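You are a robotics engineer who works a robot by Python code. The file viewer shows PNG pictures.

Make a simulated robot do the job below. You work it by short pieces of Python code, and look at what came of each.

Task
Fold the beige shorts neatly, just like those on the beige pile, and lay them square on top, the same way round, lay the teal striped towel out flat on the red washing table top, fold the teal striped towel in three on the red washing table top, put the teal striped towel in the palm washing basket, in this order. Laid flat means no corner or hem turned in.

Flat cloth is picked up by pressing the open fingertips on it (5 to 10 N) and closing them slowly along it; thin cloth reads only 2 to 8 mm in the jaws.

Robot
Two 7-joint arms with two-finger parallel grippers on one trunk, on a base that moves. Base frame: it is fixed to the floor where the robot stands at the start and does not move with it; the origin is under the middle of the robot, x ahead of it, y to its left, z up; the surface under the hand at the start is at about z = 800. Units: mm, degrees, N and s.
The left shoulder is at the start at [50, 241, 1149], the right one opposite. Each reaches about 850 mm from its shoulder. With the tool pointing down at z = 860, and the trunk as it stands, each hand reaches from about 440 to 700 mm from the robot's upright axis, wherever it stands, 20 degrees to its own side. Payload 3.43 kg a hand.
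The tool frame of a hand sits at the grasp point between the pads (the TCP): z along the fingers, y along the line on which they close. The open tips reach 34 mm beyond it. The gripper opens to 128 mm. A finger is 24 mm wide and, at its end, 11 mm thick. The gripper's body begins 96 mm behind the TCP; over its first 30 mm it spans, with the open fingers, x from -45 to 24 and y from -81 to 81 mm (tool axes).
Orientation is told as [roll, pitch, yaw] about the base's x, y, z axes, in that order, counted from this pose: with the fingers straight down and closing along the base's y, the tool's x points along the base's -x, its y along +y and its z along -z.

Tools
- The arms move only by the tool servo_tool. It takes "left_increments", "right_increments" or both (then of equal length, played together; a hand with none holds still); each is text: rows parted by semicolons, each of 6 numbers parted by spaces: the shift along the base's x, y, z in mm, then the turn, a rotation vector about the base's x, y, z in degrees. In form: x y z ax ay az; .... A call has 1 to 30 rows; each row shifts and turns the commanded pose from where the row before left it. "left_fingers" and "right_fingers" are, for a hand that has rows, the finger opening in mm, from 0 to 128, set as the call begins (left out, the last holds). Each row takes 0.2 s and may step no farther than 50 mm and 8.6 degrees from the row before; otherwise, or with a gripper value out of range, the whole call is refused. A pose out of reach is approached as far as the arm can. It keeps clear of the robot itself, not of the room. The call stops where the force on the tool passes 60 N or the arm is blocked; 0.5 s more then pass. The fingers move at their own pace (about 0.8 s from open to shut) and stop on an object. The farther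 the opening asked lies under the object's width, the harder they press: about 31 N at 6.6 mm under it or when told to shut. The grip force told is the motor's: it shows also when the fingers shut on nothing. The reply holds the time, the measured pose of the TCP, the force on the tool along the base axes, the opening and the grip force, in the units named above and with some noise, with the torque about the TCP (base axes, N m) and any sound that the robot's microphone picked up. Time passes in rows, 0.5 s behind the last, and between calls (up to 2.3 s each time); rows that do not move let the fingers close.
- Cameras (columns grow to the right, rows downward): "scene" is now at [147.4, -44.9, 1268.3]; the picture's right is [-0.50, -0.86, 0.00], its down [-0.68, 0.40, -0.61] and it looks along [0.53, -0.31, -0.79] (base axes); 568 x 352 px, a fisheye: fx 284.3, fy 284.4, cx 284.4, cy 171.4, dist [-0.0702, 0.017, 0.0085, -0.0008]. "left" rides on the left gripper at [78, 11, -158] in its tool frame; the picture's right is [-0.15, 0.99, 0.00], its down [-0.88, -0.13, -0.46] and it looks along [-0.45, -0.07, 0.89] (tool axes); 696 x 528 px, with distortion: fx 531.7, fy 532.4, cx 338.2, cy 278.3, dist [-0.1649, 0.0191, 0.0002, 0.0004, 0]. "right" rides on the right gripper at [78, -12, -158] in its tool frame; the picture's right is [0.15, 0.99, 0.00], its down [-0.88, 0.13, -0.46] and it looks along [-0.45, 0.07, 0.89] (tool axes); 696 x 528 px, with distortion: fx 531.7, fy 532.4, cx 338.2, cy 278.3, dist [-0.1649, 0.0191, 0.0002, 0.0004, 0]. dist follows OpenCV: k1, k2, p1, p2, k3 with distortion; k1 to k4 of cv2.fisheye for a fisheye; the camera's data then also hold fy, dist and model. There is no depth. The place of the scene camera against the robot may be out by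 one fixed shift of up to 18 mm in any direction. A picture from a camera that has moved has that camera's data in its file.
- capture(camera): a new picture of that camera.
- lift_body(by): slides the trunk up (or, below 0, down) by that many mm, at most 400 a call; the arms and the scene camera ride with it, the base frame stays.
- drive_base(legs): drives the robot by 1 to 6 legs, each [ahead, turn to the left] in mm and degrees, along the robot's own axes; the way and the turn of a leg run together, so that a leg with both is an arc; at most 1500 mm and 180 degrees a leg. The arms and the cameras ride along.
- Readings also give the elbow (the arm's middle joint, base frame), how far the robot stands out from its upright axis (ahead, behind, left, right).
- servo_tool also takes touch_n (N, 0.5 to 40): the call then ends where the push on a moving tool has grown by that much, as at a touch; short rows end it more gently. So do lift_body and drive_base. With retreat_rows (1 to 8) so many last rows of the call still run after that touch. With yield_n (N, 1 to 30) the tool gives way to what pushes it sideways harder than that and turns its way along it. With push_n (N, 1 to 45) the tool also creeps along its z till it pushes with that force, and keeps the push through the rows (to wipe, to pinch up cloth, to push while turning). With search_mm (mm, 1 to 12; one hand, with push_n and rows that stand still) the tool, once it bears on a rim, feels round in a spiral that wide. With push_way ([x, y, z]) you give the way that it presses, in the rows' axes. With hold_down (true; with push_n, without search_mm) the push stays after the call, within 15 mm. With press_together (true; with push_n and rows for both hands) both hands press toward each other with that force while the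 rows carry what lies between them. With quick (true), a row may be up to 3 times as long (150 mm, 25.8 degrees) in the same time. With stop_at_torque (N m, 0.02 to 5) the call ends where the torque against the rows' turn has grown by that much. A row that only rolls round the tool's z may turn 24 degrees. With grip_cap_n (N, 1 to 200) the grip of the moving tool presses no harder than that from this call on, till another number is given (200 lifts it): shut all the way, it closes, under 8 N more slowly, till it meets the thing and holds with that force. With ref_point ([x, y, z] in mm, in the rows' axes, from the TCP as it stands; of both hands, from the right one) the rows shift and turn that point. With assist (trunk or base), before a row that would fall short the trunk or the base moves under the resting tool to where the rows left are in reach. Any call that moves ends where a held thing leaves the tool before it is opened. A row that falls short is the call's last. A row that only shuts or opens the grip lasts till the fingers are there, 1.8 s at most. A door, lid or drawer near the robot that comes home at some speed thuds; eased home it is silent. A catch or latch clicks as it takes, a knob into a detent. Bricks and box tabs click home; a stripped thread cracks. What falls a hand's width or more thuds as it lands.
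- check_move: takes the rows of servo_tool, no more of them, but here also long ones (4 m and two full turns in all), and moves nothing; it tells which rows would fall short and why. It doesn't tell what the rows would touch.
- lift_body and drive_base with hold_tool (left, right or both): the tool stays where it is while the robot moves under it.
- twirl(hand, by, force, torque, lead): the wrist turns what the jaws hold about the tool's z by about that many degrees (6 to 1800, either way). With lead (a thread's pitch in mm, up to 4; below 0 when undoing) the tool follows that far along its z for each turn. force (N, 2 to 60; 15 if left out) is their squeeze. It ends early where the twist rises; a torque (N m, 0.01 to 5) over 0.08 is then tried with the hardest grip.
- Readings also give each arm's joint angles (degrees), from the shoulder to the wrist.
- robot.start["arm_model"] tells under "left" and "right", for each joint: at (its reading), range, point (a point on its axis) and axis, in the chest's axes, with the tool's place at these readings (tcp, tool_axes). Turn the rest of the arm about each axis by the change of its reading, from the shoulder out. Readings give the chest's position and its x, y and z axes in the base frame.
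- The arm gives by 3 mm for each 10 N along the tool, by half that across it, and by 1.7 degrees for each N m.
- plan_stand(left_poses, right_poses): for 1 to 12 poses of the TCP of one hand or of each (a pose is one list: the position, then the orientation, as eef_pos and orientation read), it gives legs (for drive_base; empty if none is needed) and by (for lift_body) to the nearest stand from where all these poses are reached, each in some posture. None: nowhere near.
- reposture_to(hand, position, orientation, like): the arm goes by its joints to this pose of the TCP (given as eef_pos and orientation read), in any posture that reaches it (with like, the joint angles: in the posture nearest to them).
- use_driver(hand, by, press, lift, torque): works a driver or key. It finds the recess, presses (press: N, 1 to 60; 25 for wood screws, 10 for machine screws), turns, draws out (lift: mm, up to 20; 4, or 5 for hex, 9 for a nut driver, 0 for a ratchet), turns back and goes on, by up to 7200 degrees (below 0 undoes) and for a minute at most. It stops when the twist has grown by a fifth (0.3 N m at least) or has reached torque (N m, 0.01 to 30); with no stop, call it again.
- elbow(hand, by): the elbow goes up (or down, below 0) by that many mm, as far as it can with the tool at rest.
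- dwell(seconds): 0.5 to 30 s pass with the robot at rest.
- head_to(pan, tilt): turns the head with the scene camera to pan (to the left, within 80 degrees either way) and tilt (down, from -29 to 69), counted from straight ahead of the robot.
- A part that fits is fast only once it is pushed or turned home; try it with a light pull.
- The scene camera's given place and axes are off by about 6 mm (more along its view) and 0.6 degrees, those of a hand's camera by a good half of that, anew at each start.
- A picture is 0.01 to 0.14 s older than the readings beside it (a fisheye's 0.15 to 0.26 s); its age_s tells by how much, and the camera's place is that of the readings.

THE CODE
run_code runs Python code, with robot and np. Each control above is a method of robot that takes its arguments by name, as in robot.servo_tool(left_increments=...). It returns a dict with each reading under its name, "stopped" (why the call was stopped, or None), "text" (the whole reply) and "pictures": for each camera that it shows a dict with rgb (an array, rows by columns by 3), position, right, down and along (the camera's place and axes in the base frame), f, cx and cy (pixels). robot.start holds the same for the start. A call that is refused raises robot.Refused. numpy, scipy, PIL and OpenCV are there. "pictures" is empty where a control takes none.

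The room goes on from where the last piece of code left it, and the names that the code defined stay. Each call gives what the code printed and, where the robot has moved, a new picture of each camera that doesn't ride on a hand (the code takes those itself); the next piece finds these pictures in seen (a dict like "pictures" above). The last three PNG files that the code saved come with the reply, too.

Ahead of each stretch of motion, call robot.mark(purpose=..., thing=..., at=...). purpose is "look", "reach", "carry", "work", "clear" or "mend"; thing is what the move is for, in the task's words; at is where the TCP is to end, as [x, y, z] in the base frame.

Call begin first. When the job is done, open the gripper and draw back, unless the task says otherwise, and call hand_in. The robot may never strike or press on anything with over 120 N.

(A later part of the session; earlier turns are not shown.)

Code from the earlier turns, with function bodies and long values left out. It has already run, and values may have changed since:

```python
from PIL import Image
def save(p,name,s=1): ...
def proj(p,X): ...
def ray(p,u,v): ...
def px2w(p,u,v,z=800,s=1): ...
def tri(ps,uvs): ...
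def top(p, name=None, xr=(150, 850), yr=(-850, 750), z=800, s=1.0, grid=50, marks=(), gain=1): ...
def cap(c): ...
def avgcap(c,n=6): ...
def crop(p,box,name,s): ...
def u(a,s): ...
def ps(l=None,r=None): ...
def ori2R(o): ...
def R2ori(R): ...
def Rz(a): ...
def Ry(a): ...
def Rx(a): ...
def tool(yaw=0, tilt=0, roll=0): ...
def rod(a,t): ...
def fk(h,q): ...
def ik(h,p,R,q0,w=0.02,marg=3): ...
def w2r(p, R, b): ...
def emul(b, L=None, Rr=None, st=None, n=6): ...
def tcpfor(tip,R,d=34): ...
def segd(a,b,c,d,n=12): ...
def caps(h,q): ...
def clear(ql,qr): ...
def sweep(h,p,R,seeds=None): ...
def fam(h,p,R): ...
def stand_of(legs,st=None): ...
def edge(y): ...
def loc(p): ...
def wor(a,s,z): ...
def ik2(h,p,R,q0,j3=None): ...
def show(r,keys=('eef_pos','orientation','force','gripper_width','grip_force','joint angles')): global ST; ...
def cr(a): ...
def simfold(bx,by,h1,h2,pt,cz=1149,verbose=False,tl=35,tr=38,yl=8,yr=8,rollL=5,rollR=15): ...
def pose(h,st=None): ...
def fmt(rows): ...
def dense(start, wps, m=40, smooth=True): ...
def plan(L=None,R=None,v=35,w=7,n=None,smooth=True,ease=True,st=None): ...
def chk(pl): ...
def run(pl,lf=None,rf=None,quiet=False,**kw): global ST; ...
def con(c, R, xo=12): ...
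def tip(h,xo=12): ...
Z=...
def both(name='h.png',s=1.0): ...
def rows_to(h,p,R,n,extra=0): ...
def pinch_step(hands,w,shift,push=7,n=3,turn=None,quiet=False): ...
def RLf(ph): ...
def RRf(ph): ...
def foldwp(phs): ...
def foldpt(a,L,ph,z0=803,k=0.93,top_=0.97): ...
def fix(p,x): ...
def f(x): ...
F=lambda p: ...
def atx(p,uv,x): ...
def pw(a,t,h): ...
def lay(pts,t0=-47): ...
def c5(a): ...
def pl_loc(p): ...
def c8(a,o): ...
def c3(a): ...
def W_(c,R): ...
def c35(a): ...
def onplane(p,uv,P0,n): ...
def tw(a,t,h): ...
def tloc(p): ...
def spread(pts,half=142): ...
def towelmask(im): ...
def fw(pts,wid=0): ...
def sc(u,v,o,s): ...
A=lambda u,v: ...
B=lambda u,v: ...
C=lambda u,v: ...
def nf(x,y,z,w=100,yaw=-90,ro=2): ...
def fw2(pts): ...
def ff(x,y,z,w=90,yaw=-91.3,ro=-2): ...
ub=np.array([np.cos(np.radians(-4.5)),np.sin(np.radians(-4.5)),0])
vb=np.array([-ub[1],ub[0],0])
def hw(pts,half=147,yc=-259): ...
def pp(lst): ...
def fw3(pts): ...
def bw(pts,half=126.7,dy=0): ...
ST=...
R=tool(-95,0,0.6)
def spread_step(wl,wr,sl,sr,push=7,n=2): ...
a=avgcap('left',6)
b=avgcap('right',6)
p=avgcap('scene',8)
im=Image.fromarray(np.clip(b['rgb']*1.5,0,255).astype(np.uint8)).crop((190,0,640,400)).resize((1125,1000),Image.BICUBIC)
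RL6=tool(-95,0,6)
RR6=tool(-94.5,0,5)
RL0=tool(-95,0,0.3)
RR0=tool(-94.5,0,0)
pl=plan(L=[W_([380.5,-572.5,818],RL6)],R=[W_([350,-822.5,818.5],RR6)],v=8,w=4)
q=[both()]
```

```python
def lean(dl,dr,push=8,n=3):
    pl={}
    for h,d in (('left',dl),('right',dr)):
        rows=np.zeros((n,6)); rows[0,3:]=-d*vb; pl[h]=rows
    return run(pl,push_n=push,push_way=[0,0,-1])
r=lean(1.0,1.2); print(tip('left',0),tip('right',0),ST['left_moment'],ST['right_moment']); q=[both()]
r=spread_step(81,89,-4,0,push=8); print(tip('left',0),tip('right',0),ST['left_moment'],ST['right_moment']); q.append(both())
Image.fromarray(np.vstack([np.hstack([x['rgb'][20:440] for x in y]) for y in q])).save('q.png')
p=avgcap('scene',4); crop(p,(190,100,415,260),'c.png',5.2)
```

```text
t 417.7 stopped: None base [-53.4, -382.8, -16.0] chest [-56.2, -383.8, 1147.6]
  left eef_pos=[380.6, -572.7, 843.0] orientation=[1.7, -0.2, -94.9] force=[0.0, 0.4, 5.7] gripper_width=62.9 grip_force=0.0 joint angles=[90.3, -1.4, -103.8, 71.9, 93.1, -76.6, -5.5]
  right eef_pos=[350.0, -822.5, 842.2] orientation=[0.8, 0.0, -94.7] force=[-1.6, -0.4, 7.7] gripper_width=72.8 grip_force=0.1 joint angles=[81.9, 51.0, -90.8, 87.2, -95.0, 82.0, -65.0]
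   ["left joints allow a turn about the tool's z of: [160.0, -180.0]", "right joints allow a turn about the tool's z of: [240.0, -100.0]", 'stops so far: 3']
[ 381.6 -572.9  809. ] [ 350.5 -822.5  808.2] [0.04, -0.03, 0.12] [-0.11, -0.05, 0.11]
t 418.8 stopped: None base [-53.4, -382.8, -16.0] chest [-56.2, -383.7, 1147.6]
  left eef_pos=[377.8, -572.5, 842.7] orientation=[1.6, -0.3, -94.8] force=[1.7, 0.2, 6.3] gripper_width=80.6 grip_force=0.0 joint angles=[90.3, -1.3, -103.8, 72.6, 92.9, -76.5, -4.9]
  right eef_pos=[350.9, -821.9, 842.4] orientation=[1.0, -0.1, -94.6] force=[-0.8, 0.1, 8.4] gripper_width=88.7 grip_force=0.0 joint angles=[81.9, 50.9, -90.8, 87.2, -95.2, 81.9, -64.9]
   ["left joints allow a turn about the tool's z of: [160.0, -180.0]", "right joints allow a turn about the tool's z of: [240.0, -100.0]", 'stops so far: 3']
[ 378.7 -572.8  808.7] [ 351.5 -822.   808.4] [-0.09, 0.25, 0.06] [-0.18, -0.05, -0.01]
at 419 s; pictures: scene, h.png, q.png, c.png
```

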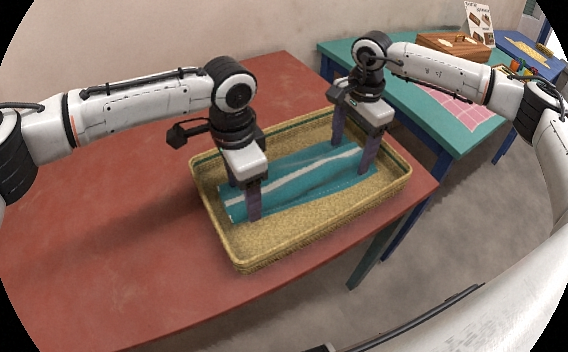

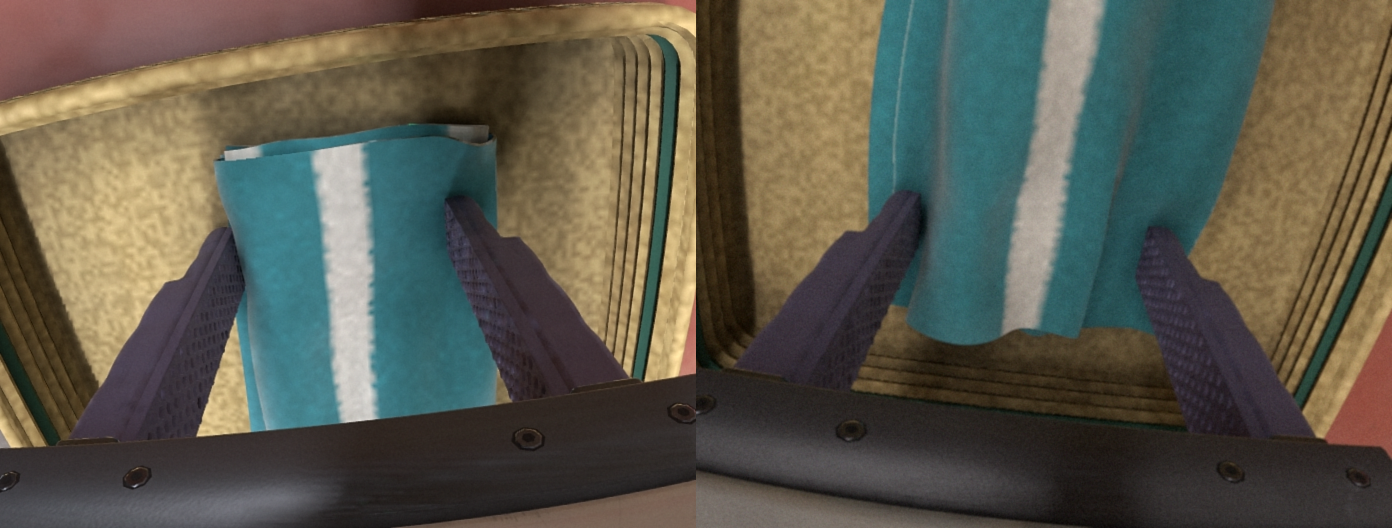

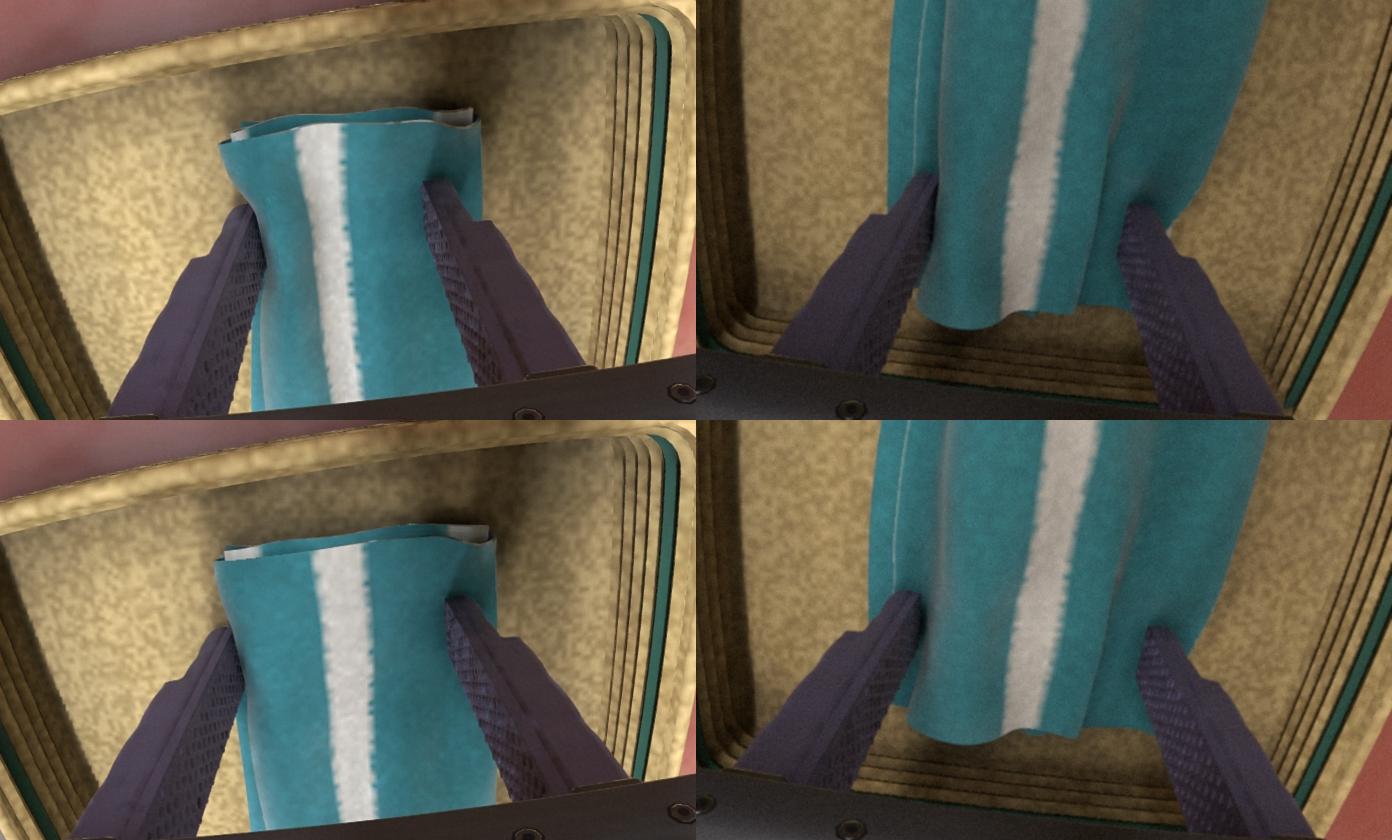

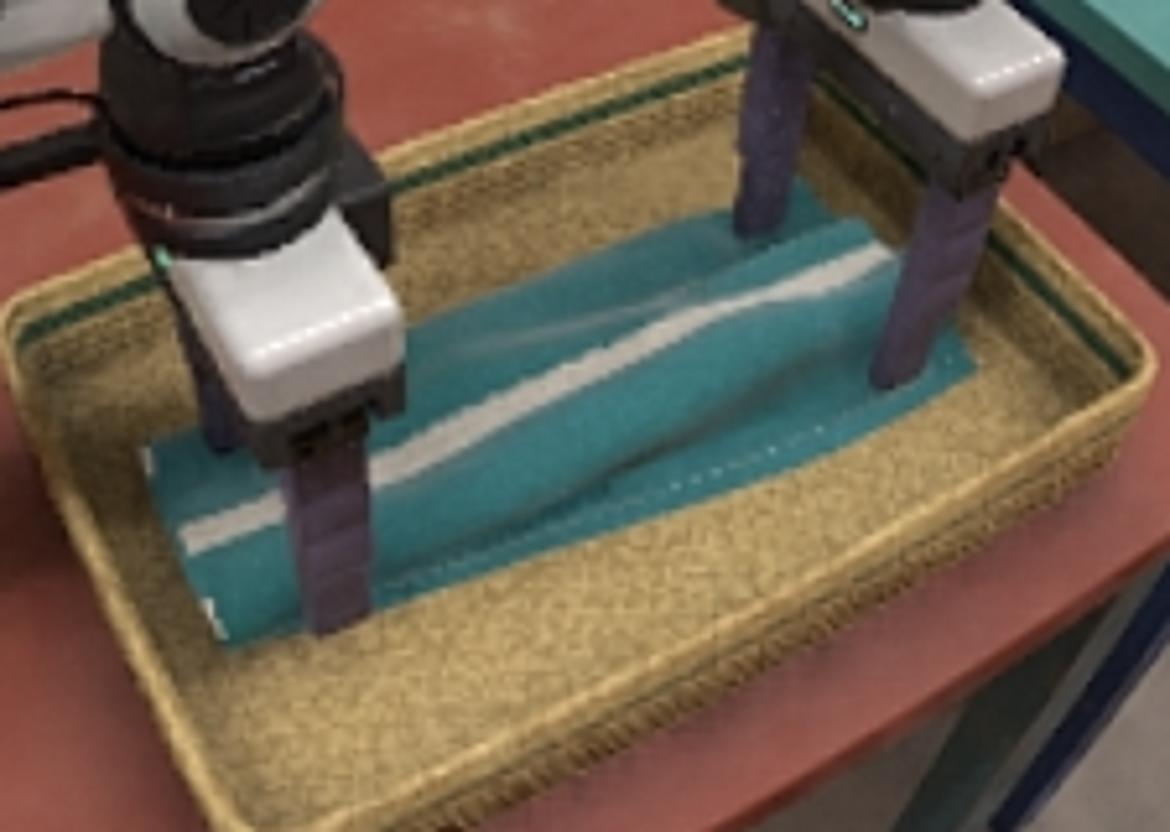

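```python
def spread_step(wl,wr,sl,sr,dl=0,dr=0,push=8,n=2):
    pl={}
    for h,s_,d in (('left',sl,dl),('right',sr,dr)):
        rows=np.zeros((n,6)); rows[0,:3]=s_*ub; rows[0,3:]=-d*vb; pl[h]=rows
    return run(pl,lf=wl,rf=wr,push_n=push,push_way=[0,0,-1])
q=[]
r=spread_step(103,108,-4,0,-0.5,-0.4); print(tip('left',0),tip('right',0),ST['left_moment'],ST['right_moment']); a,b=both()
top(a,'c1.png',xr=(240,490),yr=(-670,-510),s=3.6,grid=10,z=810); top(b,'d1.png',xr=(220,470),yr=(-880,-720),s=3.6,grid=10,z=810,gain=1.3)
Image.fromarray(np.hstack([np.array(Image.open('c1.png')),np.array(Image.open('d1.png'))])).save('e.png')
p=avgcap('scene',4); crop(p,(190,100,415,260),'c.png',5.2); Image.open('h.png').copy().save('h.png')
```

```text
t 420.0 stopped: None base [-53.4, -382.8, -16.0] chest [-56.2, -383.7, 1147.6]
  left eef_pos=[373.2, -572.4, 842.6] orientation=[1.1, -0.2, -94.8] force=[0.7, 0.5, 9.8] gripper_width=103.2 grip_force=0.0 joint angles=[90.2, -1.3, -103.6, 73.0, 93.1, -76.8, -4.5]
  right eef_pos=[350.7, -822.3, 842.3] orientation=[0.7, -0.1, -94.6] force=[-0.1, 0.5, 7.3] gripper_width=107.4 grip_force=0.1 joint angles=[81.9, 50.7, -90.8, 86.9, -95.1, 82.1, -65.1]
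   ["left joints allow a turn about the tool's z of: [160.0, -180.0]", "right joints allow a turn about the tool's z of: [240.0, -100.0]", 'stops so far: 3']
[ 373.8 -572.6  808.6] [ 351.1 -822.4  808.3] [-0.01, 0.07, 0.05] [-0.1, -0.12, 0.03]
at 420 s; pictures: scene, e.png, c.png, h.png
```

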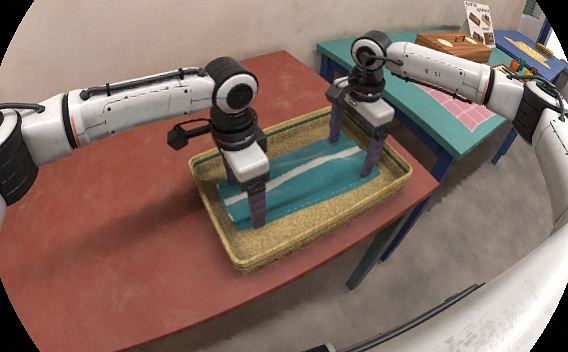

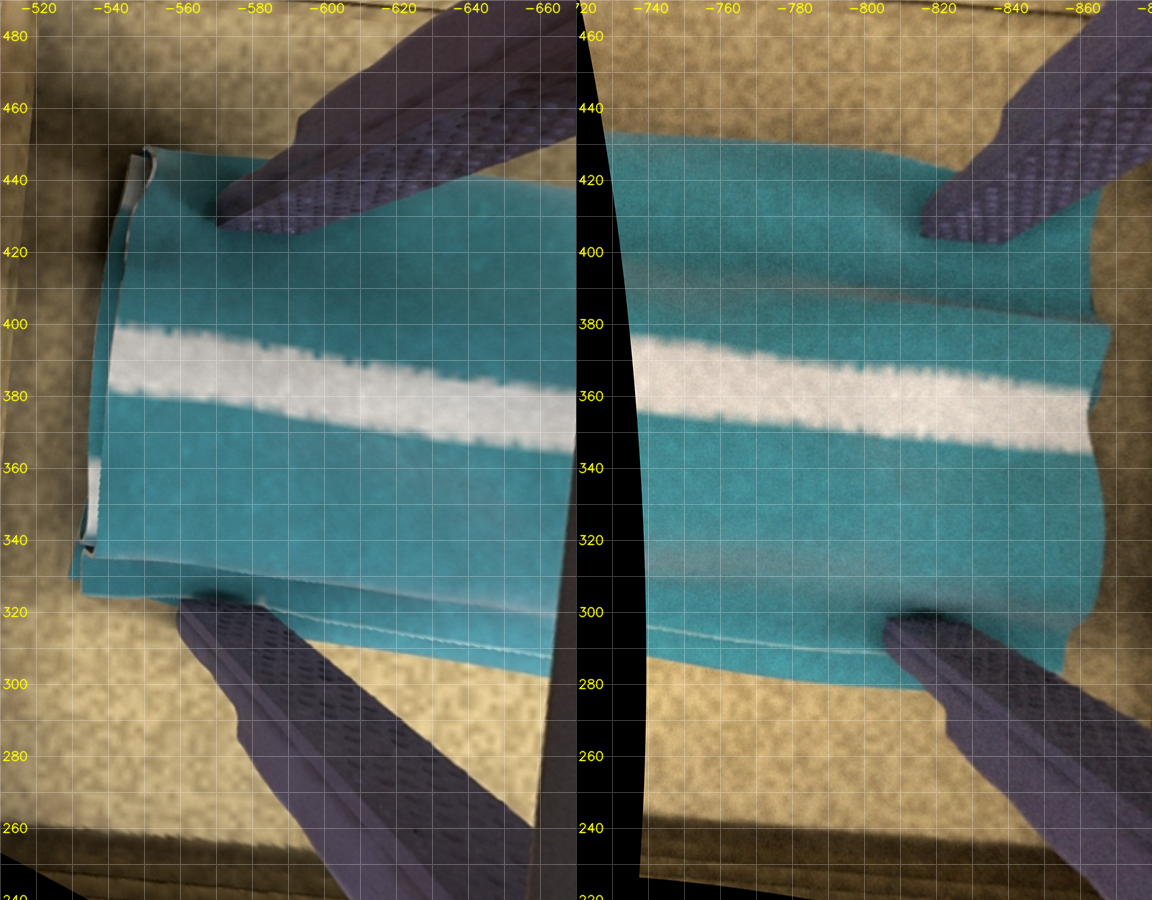

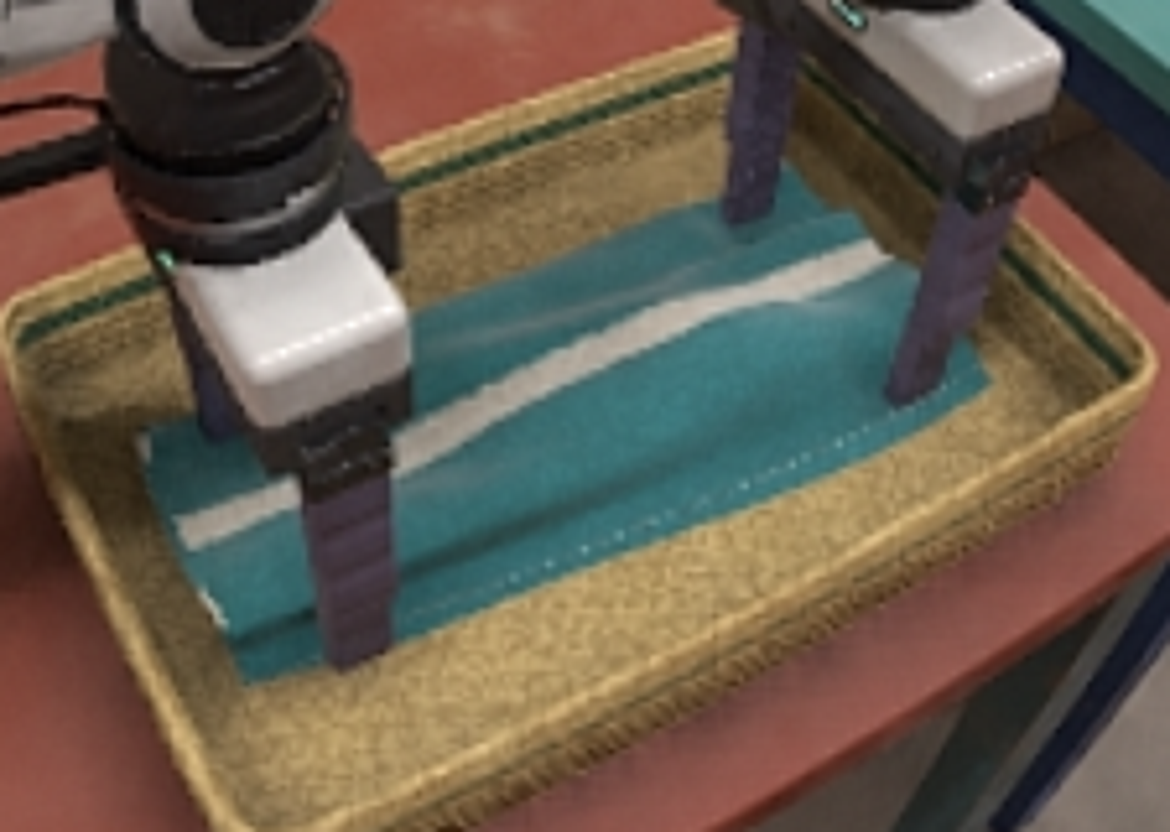

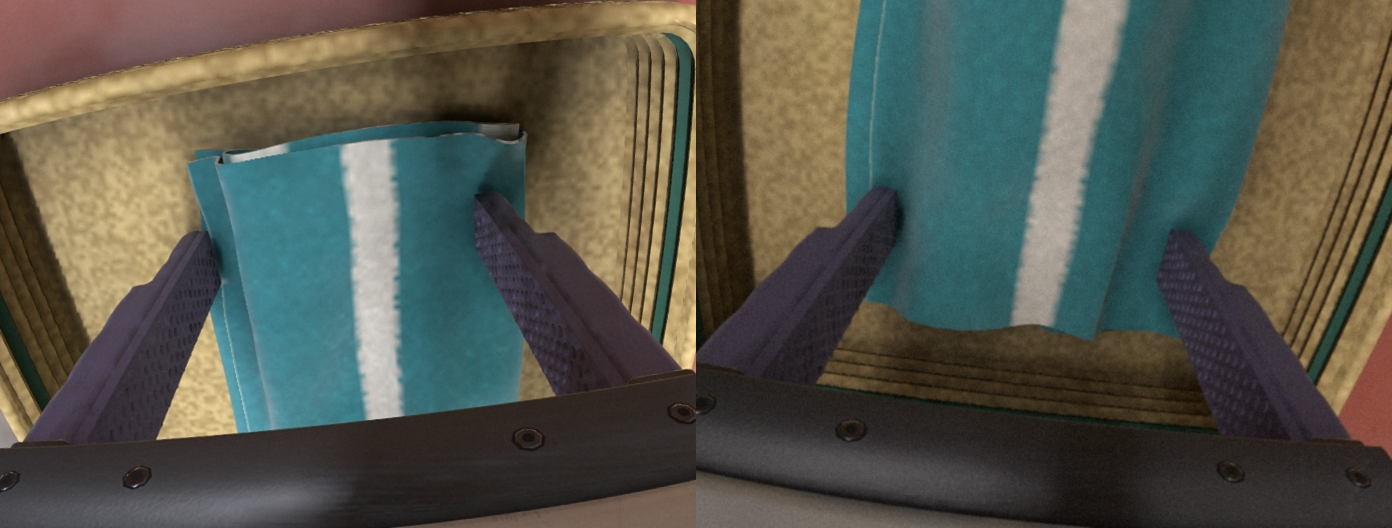

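```python
r=spread_step(128,128,-8,-1,-0.15,-0.1,n=3); print(tip('left',0),tip('right',0),ST['left_moment'],ST['right_moment']); a,b=both()
def tv():
    top(a,'c1.png',xr=(240,490),yr=(-670,-510),s=3.6,grid=10,z=810); top(b,'d1.png',xr=(220,470),yr=(-880,-720),s=3.6,grid=10,z=810,gain=1.3)
    Image.fromarray(np.hstack([np.array(Image.open('c1.png')),np.array(Image.open('d1.png'))])).save('e.png')
    p=avgcap('scene',4); crop(p,(190,100,415,260),'c.png',5.2); Image.open('h.png').copy().save('h.png'); return p
p=tv()
```

```text
t 420.8 stopped: None base [-53.5, -382.8, -16.0] chest [-56.2, -383.8, 1147.6]
  left eef_pos=[364.6, -571.6, 842.0] orientation=[1.3, -0.1, -94.8] force=[-0.5, 0.4, 8.7] gripper_width=127.9 grip_force=0.1 joint angles=[90.3, -1.2, -103.7, 74.9, 92.7, -76.7, -2.6]
  right eef_pos=[349.6, -822.1, 842.3] orientation=[0.6, 0.3, -94.6] force=[0.2, 0.6, 7.5] gripper_width=127.7 grip_force=0.0 joint angles=[81.8, 50.9, -90.7, 87.0, -94.8, 82.1, -65.3]
   ["left joints allow a turn about the tool's z of: [160.0, -170.0]", "right joints allow a turn about the tool's z of: [240.0, -100.0]", 'stops so far: 3']
[ 365.4 -571.7  808. ] [ 350.  -822.   808.3] [-0.1, -0.18, 0.09] [-0.18, -0.07, 0.02]
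at 421 s; pictures: scene, e.png, c.png, h.png
```

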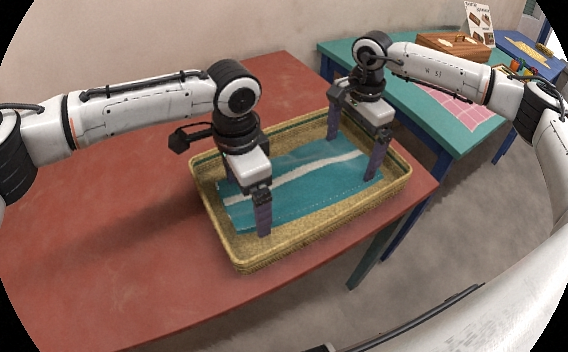

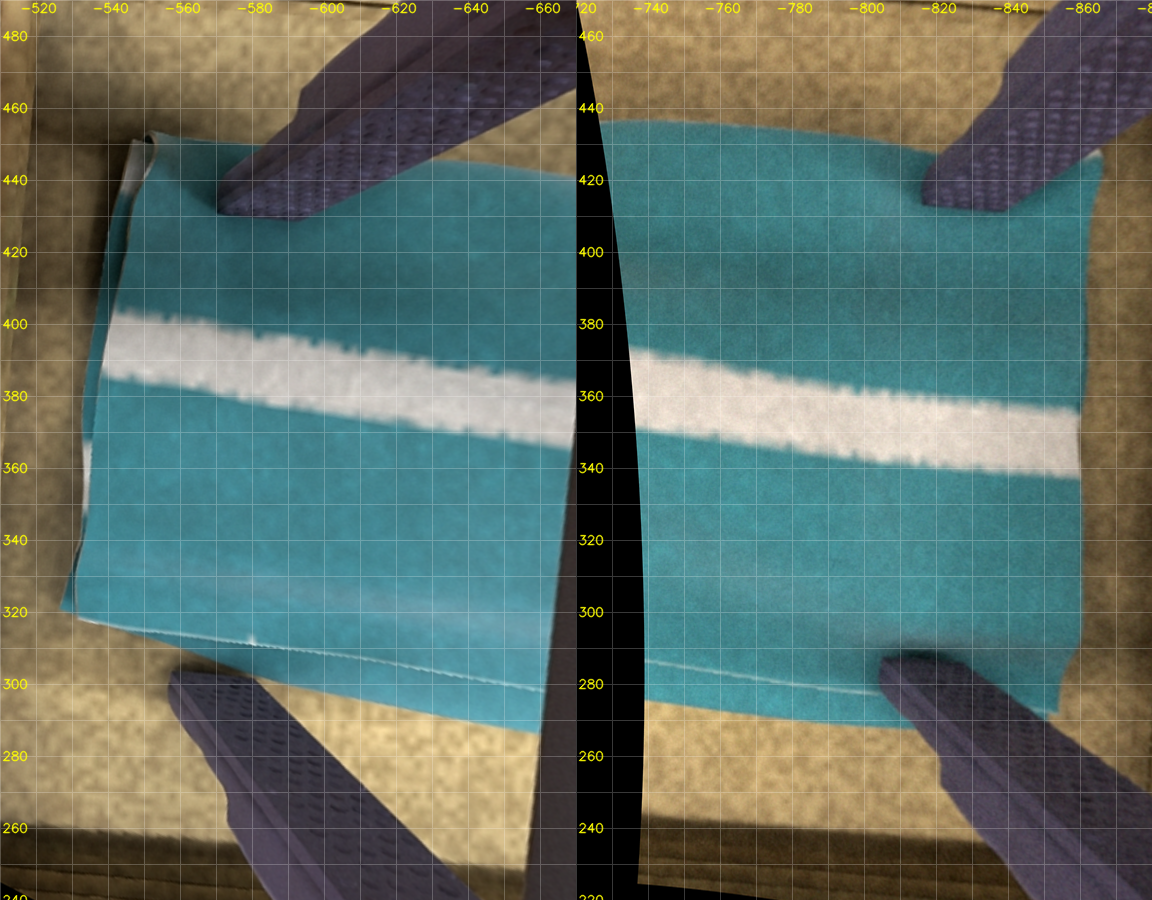

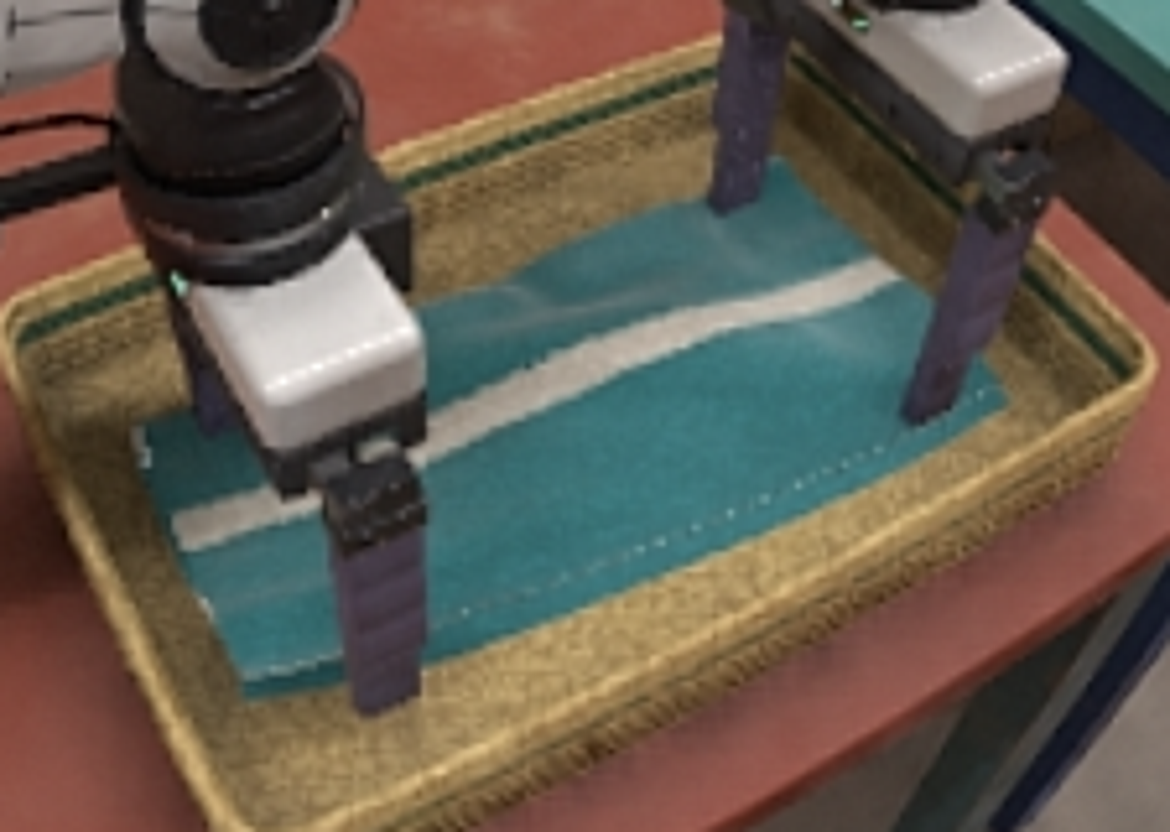

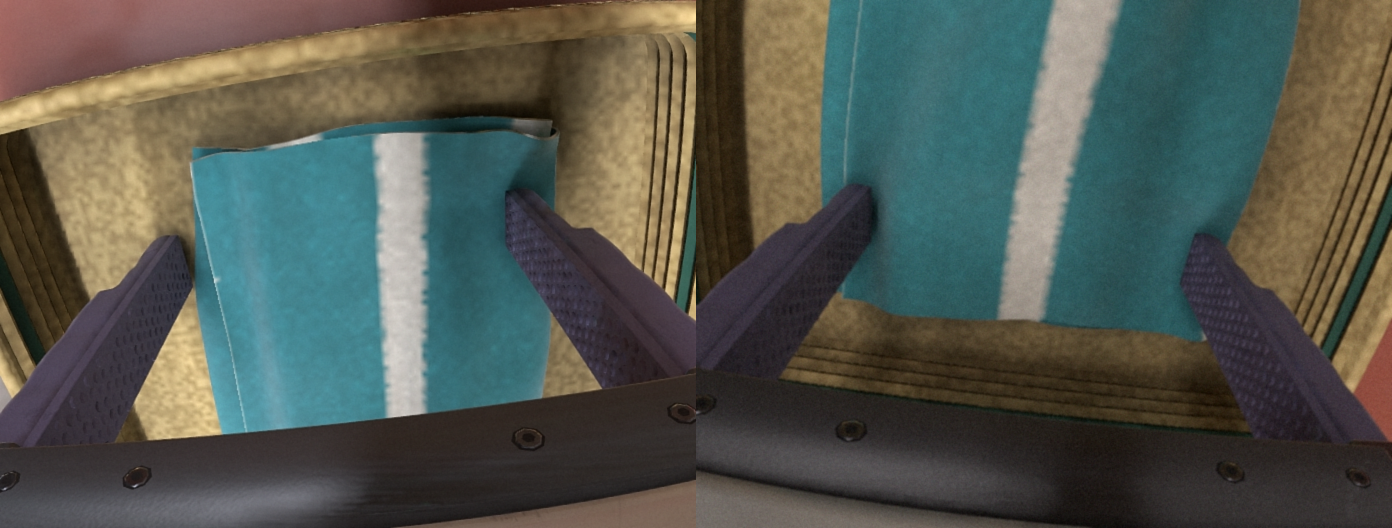

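```python
robot.mark(purpose='mend',thing='teal striped towel',at=[272,-590,842])
R0_=tool(-95,0,1); R1=tool(-99,0,-5)
r=run(plan(L=[W_([365,-572,838],R0_)],v=14,w=4),quiet=True)
pl=plan(L=[W_([325,-584,842],tool(-97,0,-2)),W_([297,-590,832],R1),W_([296.5,-590,813],R1)],v=13,w=4)
if chk(pl):
    r=run(pl,lf=0,quiet=True)
    a=avgcap('left',3); top(a,'c1.png',xr=(250,370),yr=(-650,-520),s=7,grid=10,z=809)
    r=run({'left':Z(7)},push_n=5,push_way=[0,0,-1]); print(tip('left',0)); a=avgcap('left',3); save(a,'a.png',1.5); top(a,'c2.png',xr=(250,470),yr=(-670,-510),s=4.2,grid=10,z=809)
```

```text
check: 8 rows: every row is in reach
t 425.8 stopped: None base [-53.4, -382.8, -16.0] chest [-56.1, -383.7, 1148.8]
  left eef_pos=[299.4, -590.5, 841.8] orientation=[-4.9, 0.1, -99.0] force=[-0.1, 1.6, 3.2] gripper_width=0.0 grip_force=21.8 joint angles=[88.1, -5.6, -101.3, 75.9, 95.9, -79.0, -2.2]
  right eef_pos=[349.2, -822.1, 842.0] orientation=[0.4, -0.1, -94.6] force=[-1.5, 0.6, 8.4] gripper_width=127.9 grip_force=0.1 joint angles=[81.8, 50.7, -90.8, 87.0, -95.1, 82.2, -65.0]
   ["left joints allow a turn about the tool's z of: [170.0, -180.0]", 'stops so far: 3']
[ 296.5 -590.   807.9]
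at 426 s; pictures: scene, c1.png, a.png, c2.png
```

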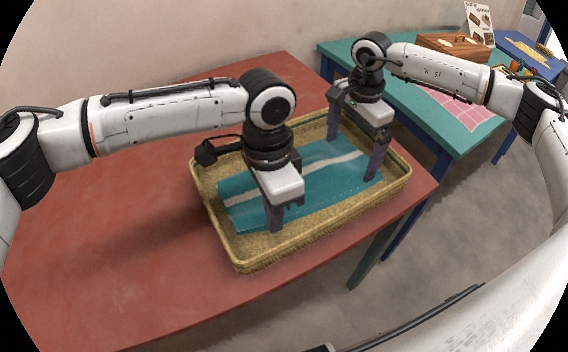

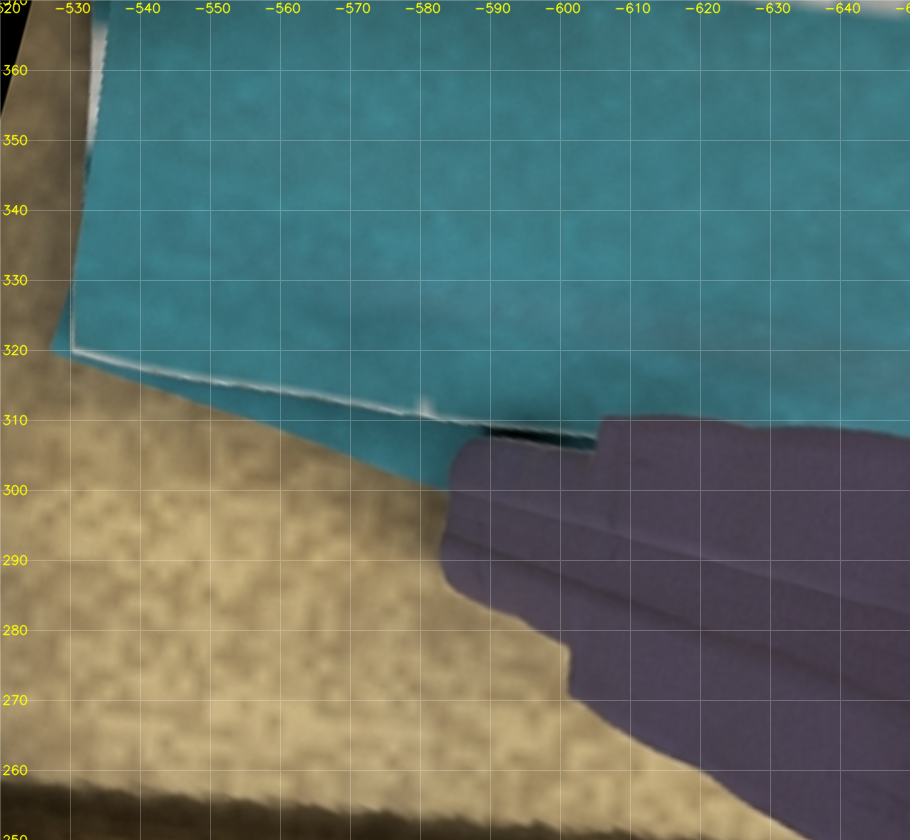

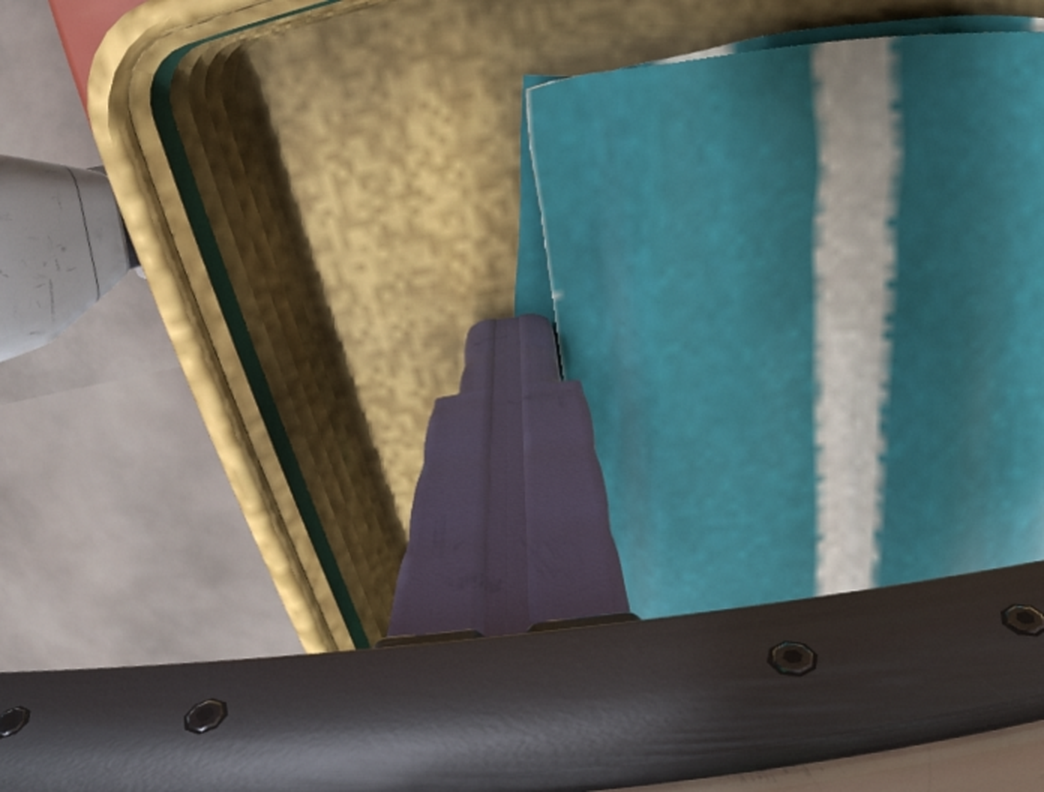

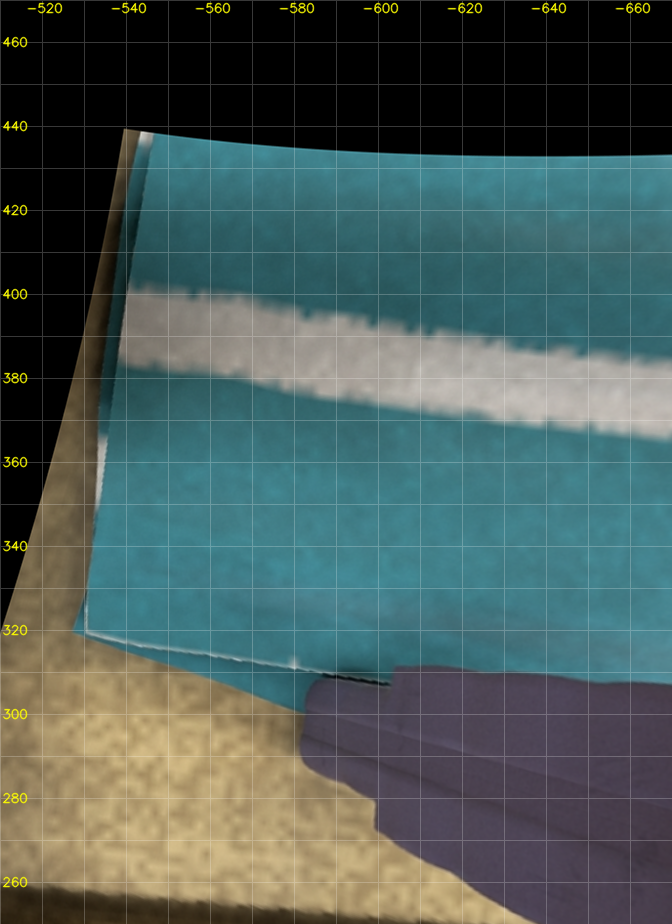

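```python
rows=np.zeros((7,6)); rows[2:6,0]=[-5,-8,-8,-5]; rows[2:6,1]=[0.5,1,1,0.5]
r=run({'left':rows},push_n=5,push_way=[0,0,-1]); print(tip('left',0)); a=avgcap('left',3); save(a,'a.png',1.5); top(a,'c2.png',xr=(230,450),yr=(-670,-500),s=4.2,grid=10,z=809)
p=avgcap('scene',4); crop(p,(190,100,415,260),'c.png',5.2)
```

```text
t 427.4 stopped: None base [-53.4, -382.8, -16.0] chest [-56.0, -383.8, 1148.8]
  left eef_pos=[274.3, -588.2, 841.7] orientation=[-4.7, -0.1, -99.0] force=[2.7, -0.3, 4.1] gripper_width=0.0 grip_force=21.9 joint angles=[88.1, -5.6, -101.2, 80.9, 94.8, -78.4, 2.9]
  right eef_pos=[349.1, -822.0, 842.0] orientation=[0.4, -0.1, -94.6] force=[-2.0, 0.7, 7.8] gripper_width=127.9 grip_force=0.1 joint angles=[81.8, 50.7, -90.8, 87.0, -95.1, 82.3, -65.0]
   ["left joints allow a turn about the tool's z of: [170.0, -170.0]", 'stops so far: 3']
[ 271.5 -587.8  807.8]
at 427 s; pictures: scene, a.png, c2.png, c.png
```

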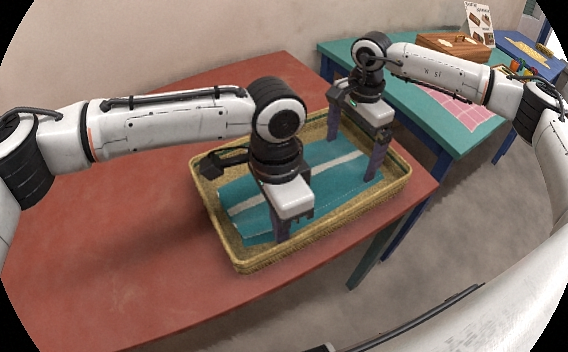

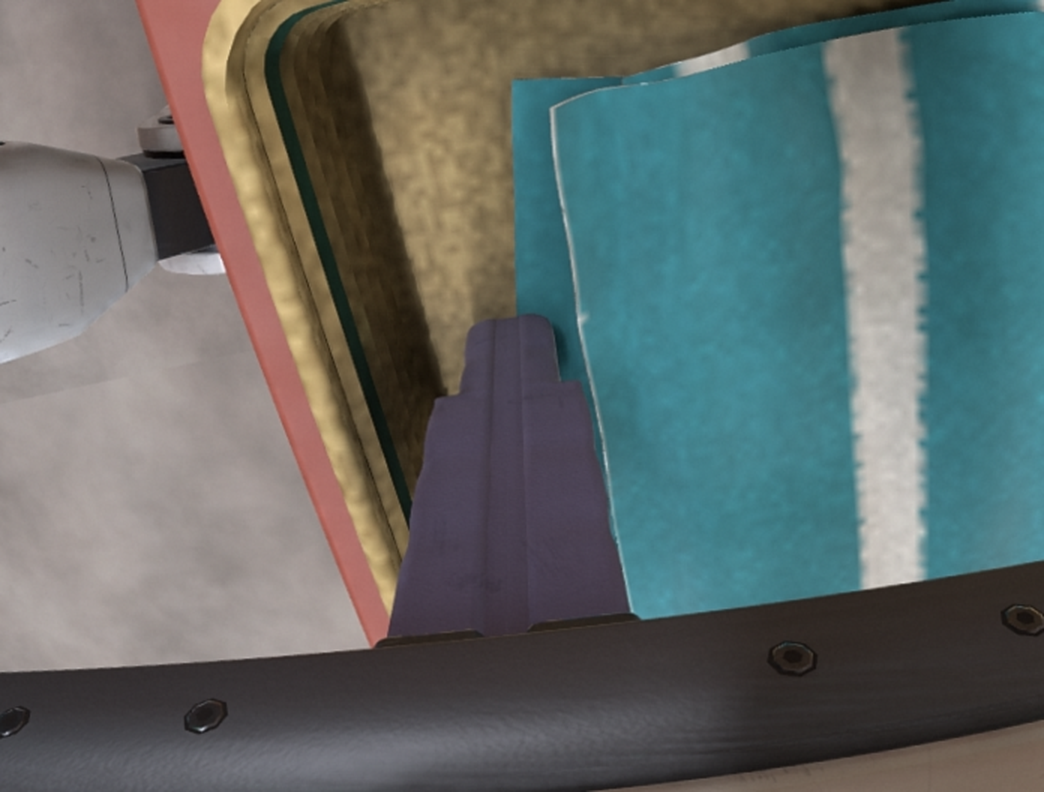

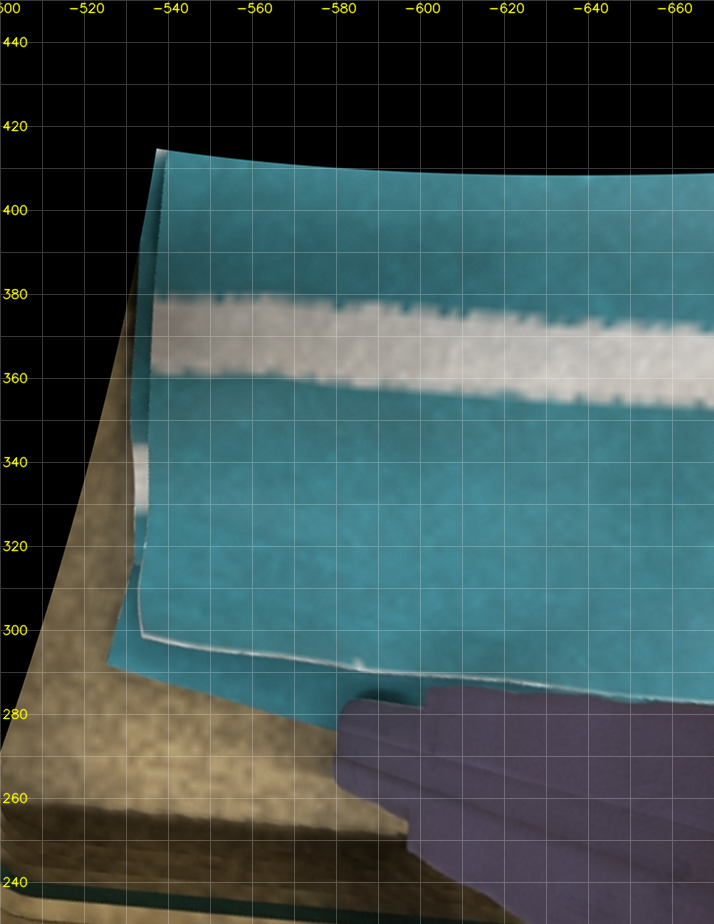

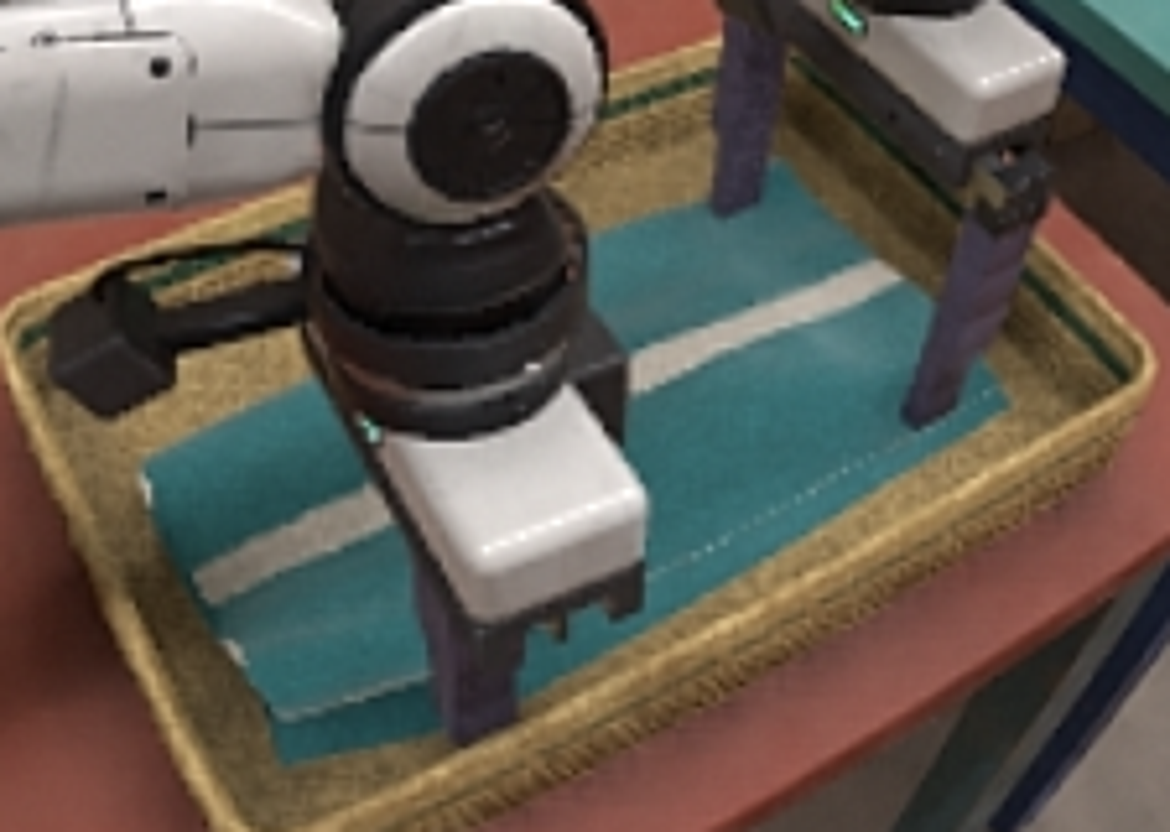

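```python
R2=tool(-97,0,1.3); u7=np.array([np.cos(np.radians(-7)),np.sin(np.radians(-7)),0])
cL=np.array([291.5,-560,0])+51*u7
r=run(plan(L=[W_([276,-587,836],tool(-99,0,-4))],v=14,w=4),quiet=True)
r=run(plan(L=[W_([320,-572,842],tool(-98,0,0))],v=16,w=4),lf=56,quiet=True)
pl=plan(L=[W_(cL+[0,0,838],R2),W_(cL+[0,0,814],R2)],v=11,w=4)
if chk(pl):
    r=run(pl,lf=102,quiet=True)
    r=run({'left':Z(7)},push_n=8,push_way=[0,0,-1]); print(tip('left',0),ST['left_moment']); a=avgcap('left',3); save(a,'a.png',1.5); top(a,'c2.png',xr=(240,480),yr=(-670,-500),s=4,grid=10,z=809)
```

```text
check: 6 rows: every row is in reach
t 434.1 stopped: None base [-53.4, -382.8, -16.0] chest [-56.2, -383.8, 1149.7]
  left eef_pos=[341.9, -566.2, 844.2] orientation=[1.8, -0.3, -97.1] force=[-0.2, 1.6, 6.2] gripper_width=101.9 grip_force=0.1 joint angles=[89.8, 0.2, -102.7, 81.3, 89.9, -77.2, 0.5]
  right eef_pos=[349.2, -822.0, 842.0] orientation=[0.4, -0.1, -94.6] force=[-1.3, 1.0, 7.8] gripper_width=127.9 grip_force=0.1 joint angles=[81.7, 50.7, -90.9, 86.9, -95.1, 82.1, -65.0]
   ["left joints allow a turn about the tool's z of: [170.0, -170.0]", 'stops so far: 3']
[ 342.9 -566.5  810.2] [-0.32, -0.2, 0.09]
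at 434 s; pictures: scene, a.png, c2.png
```

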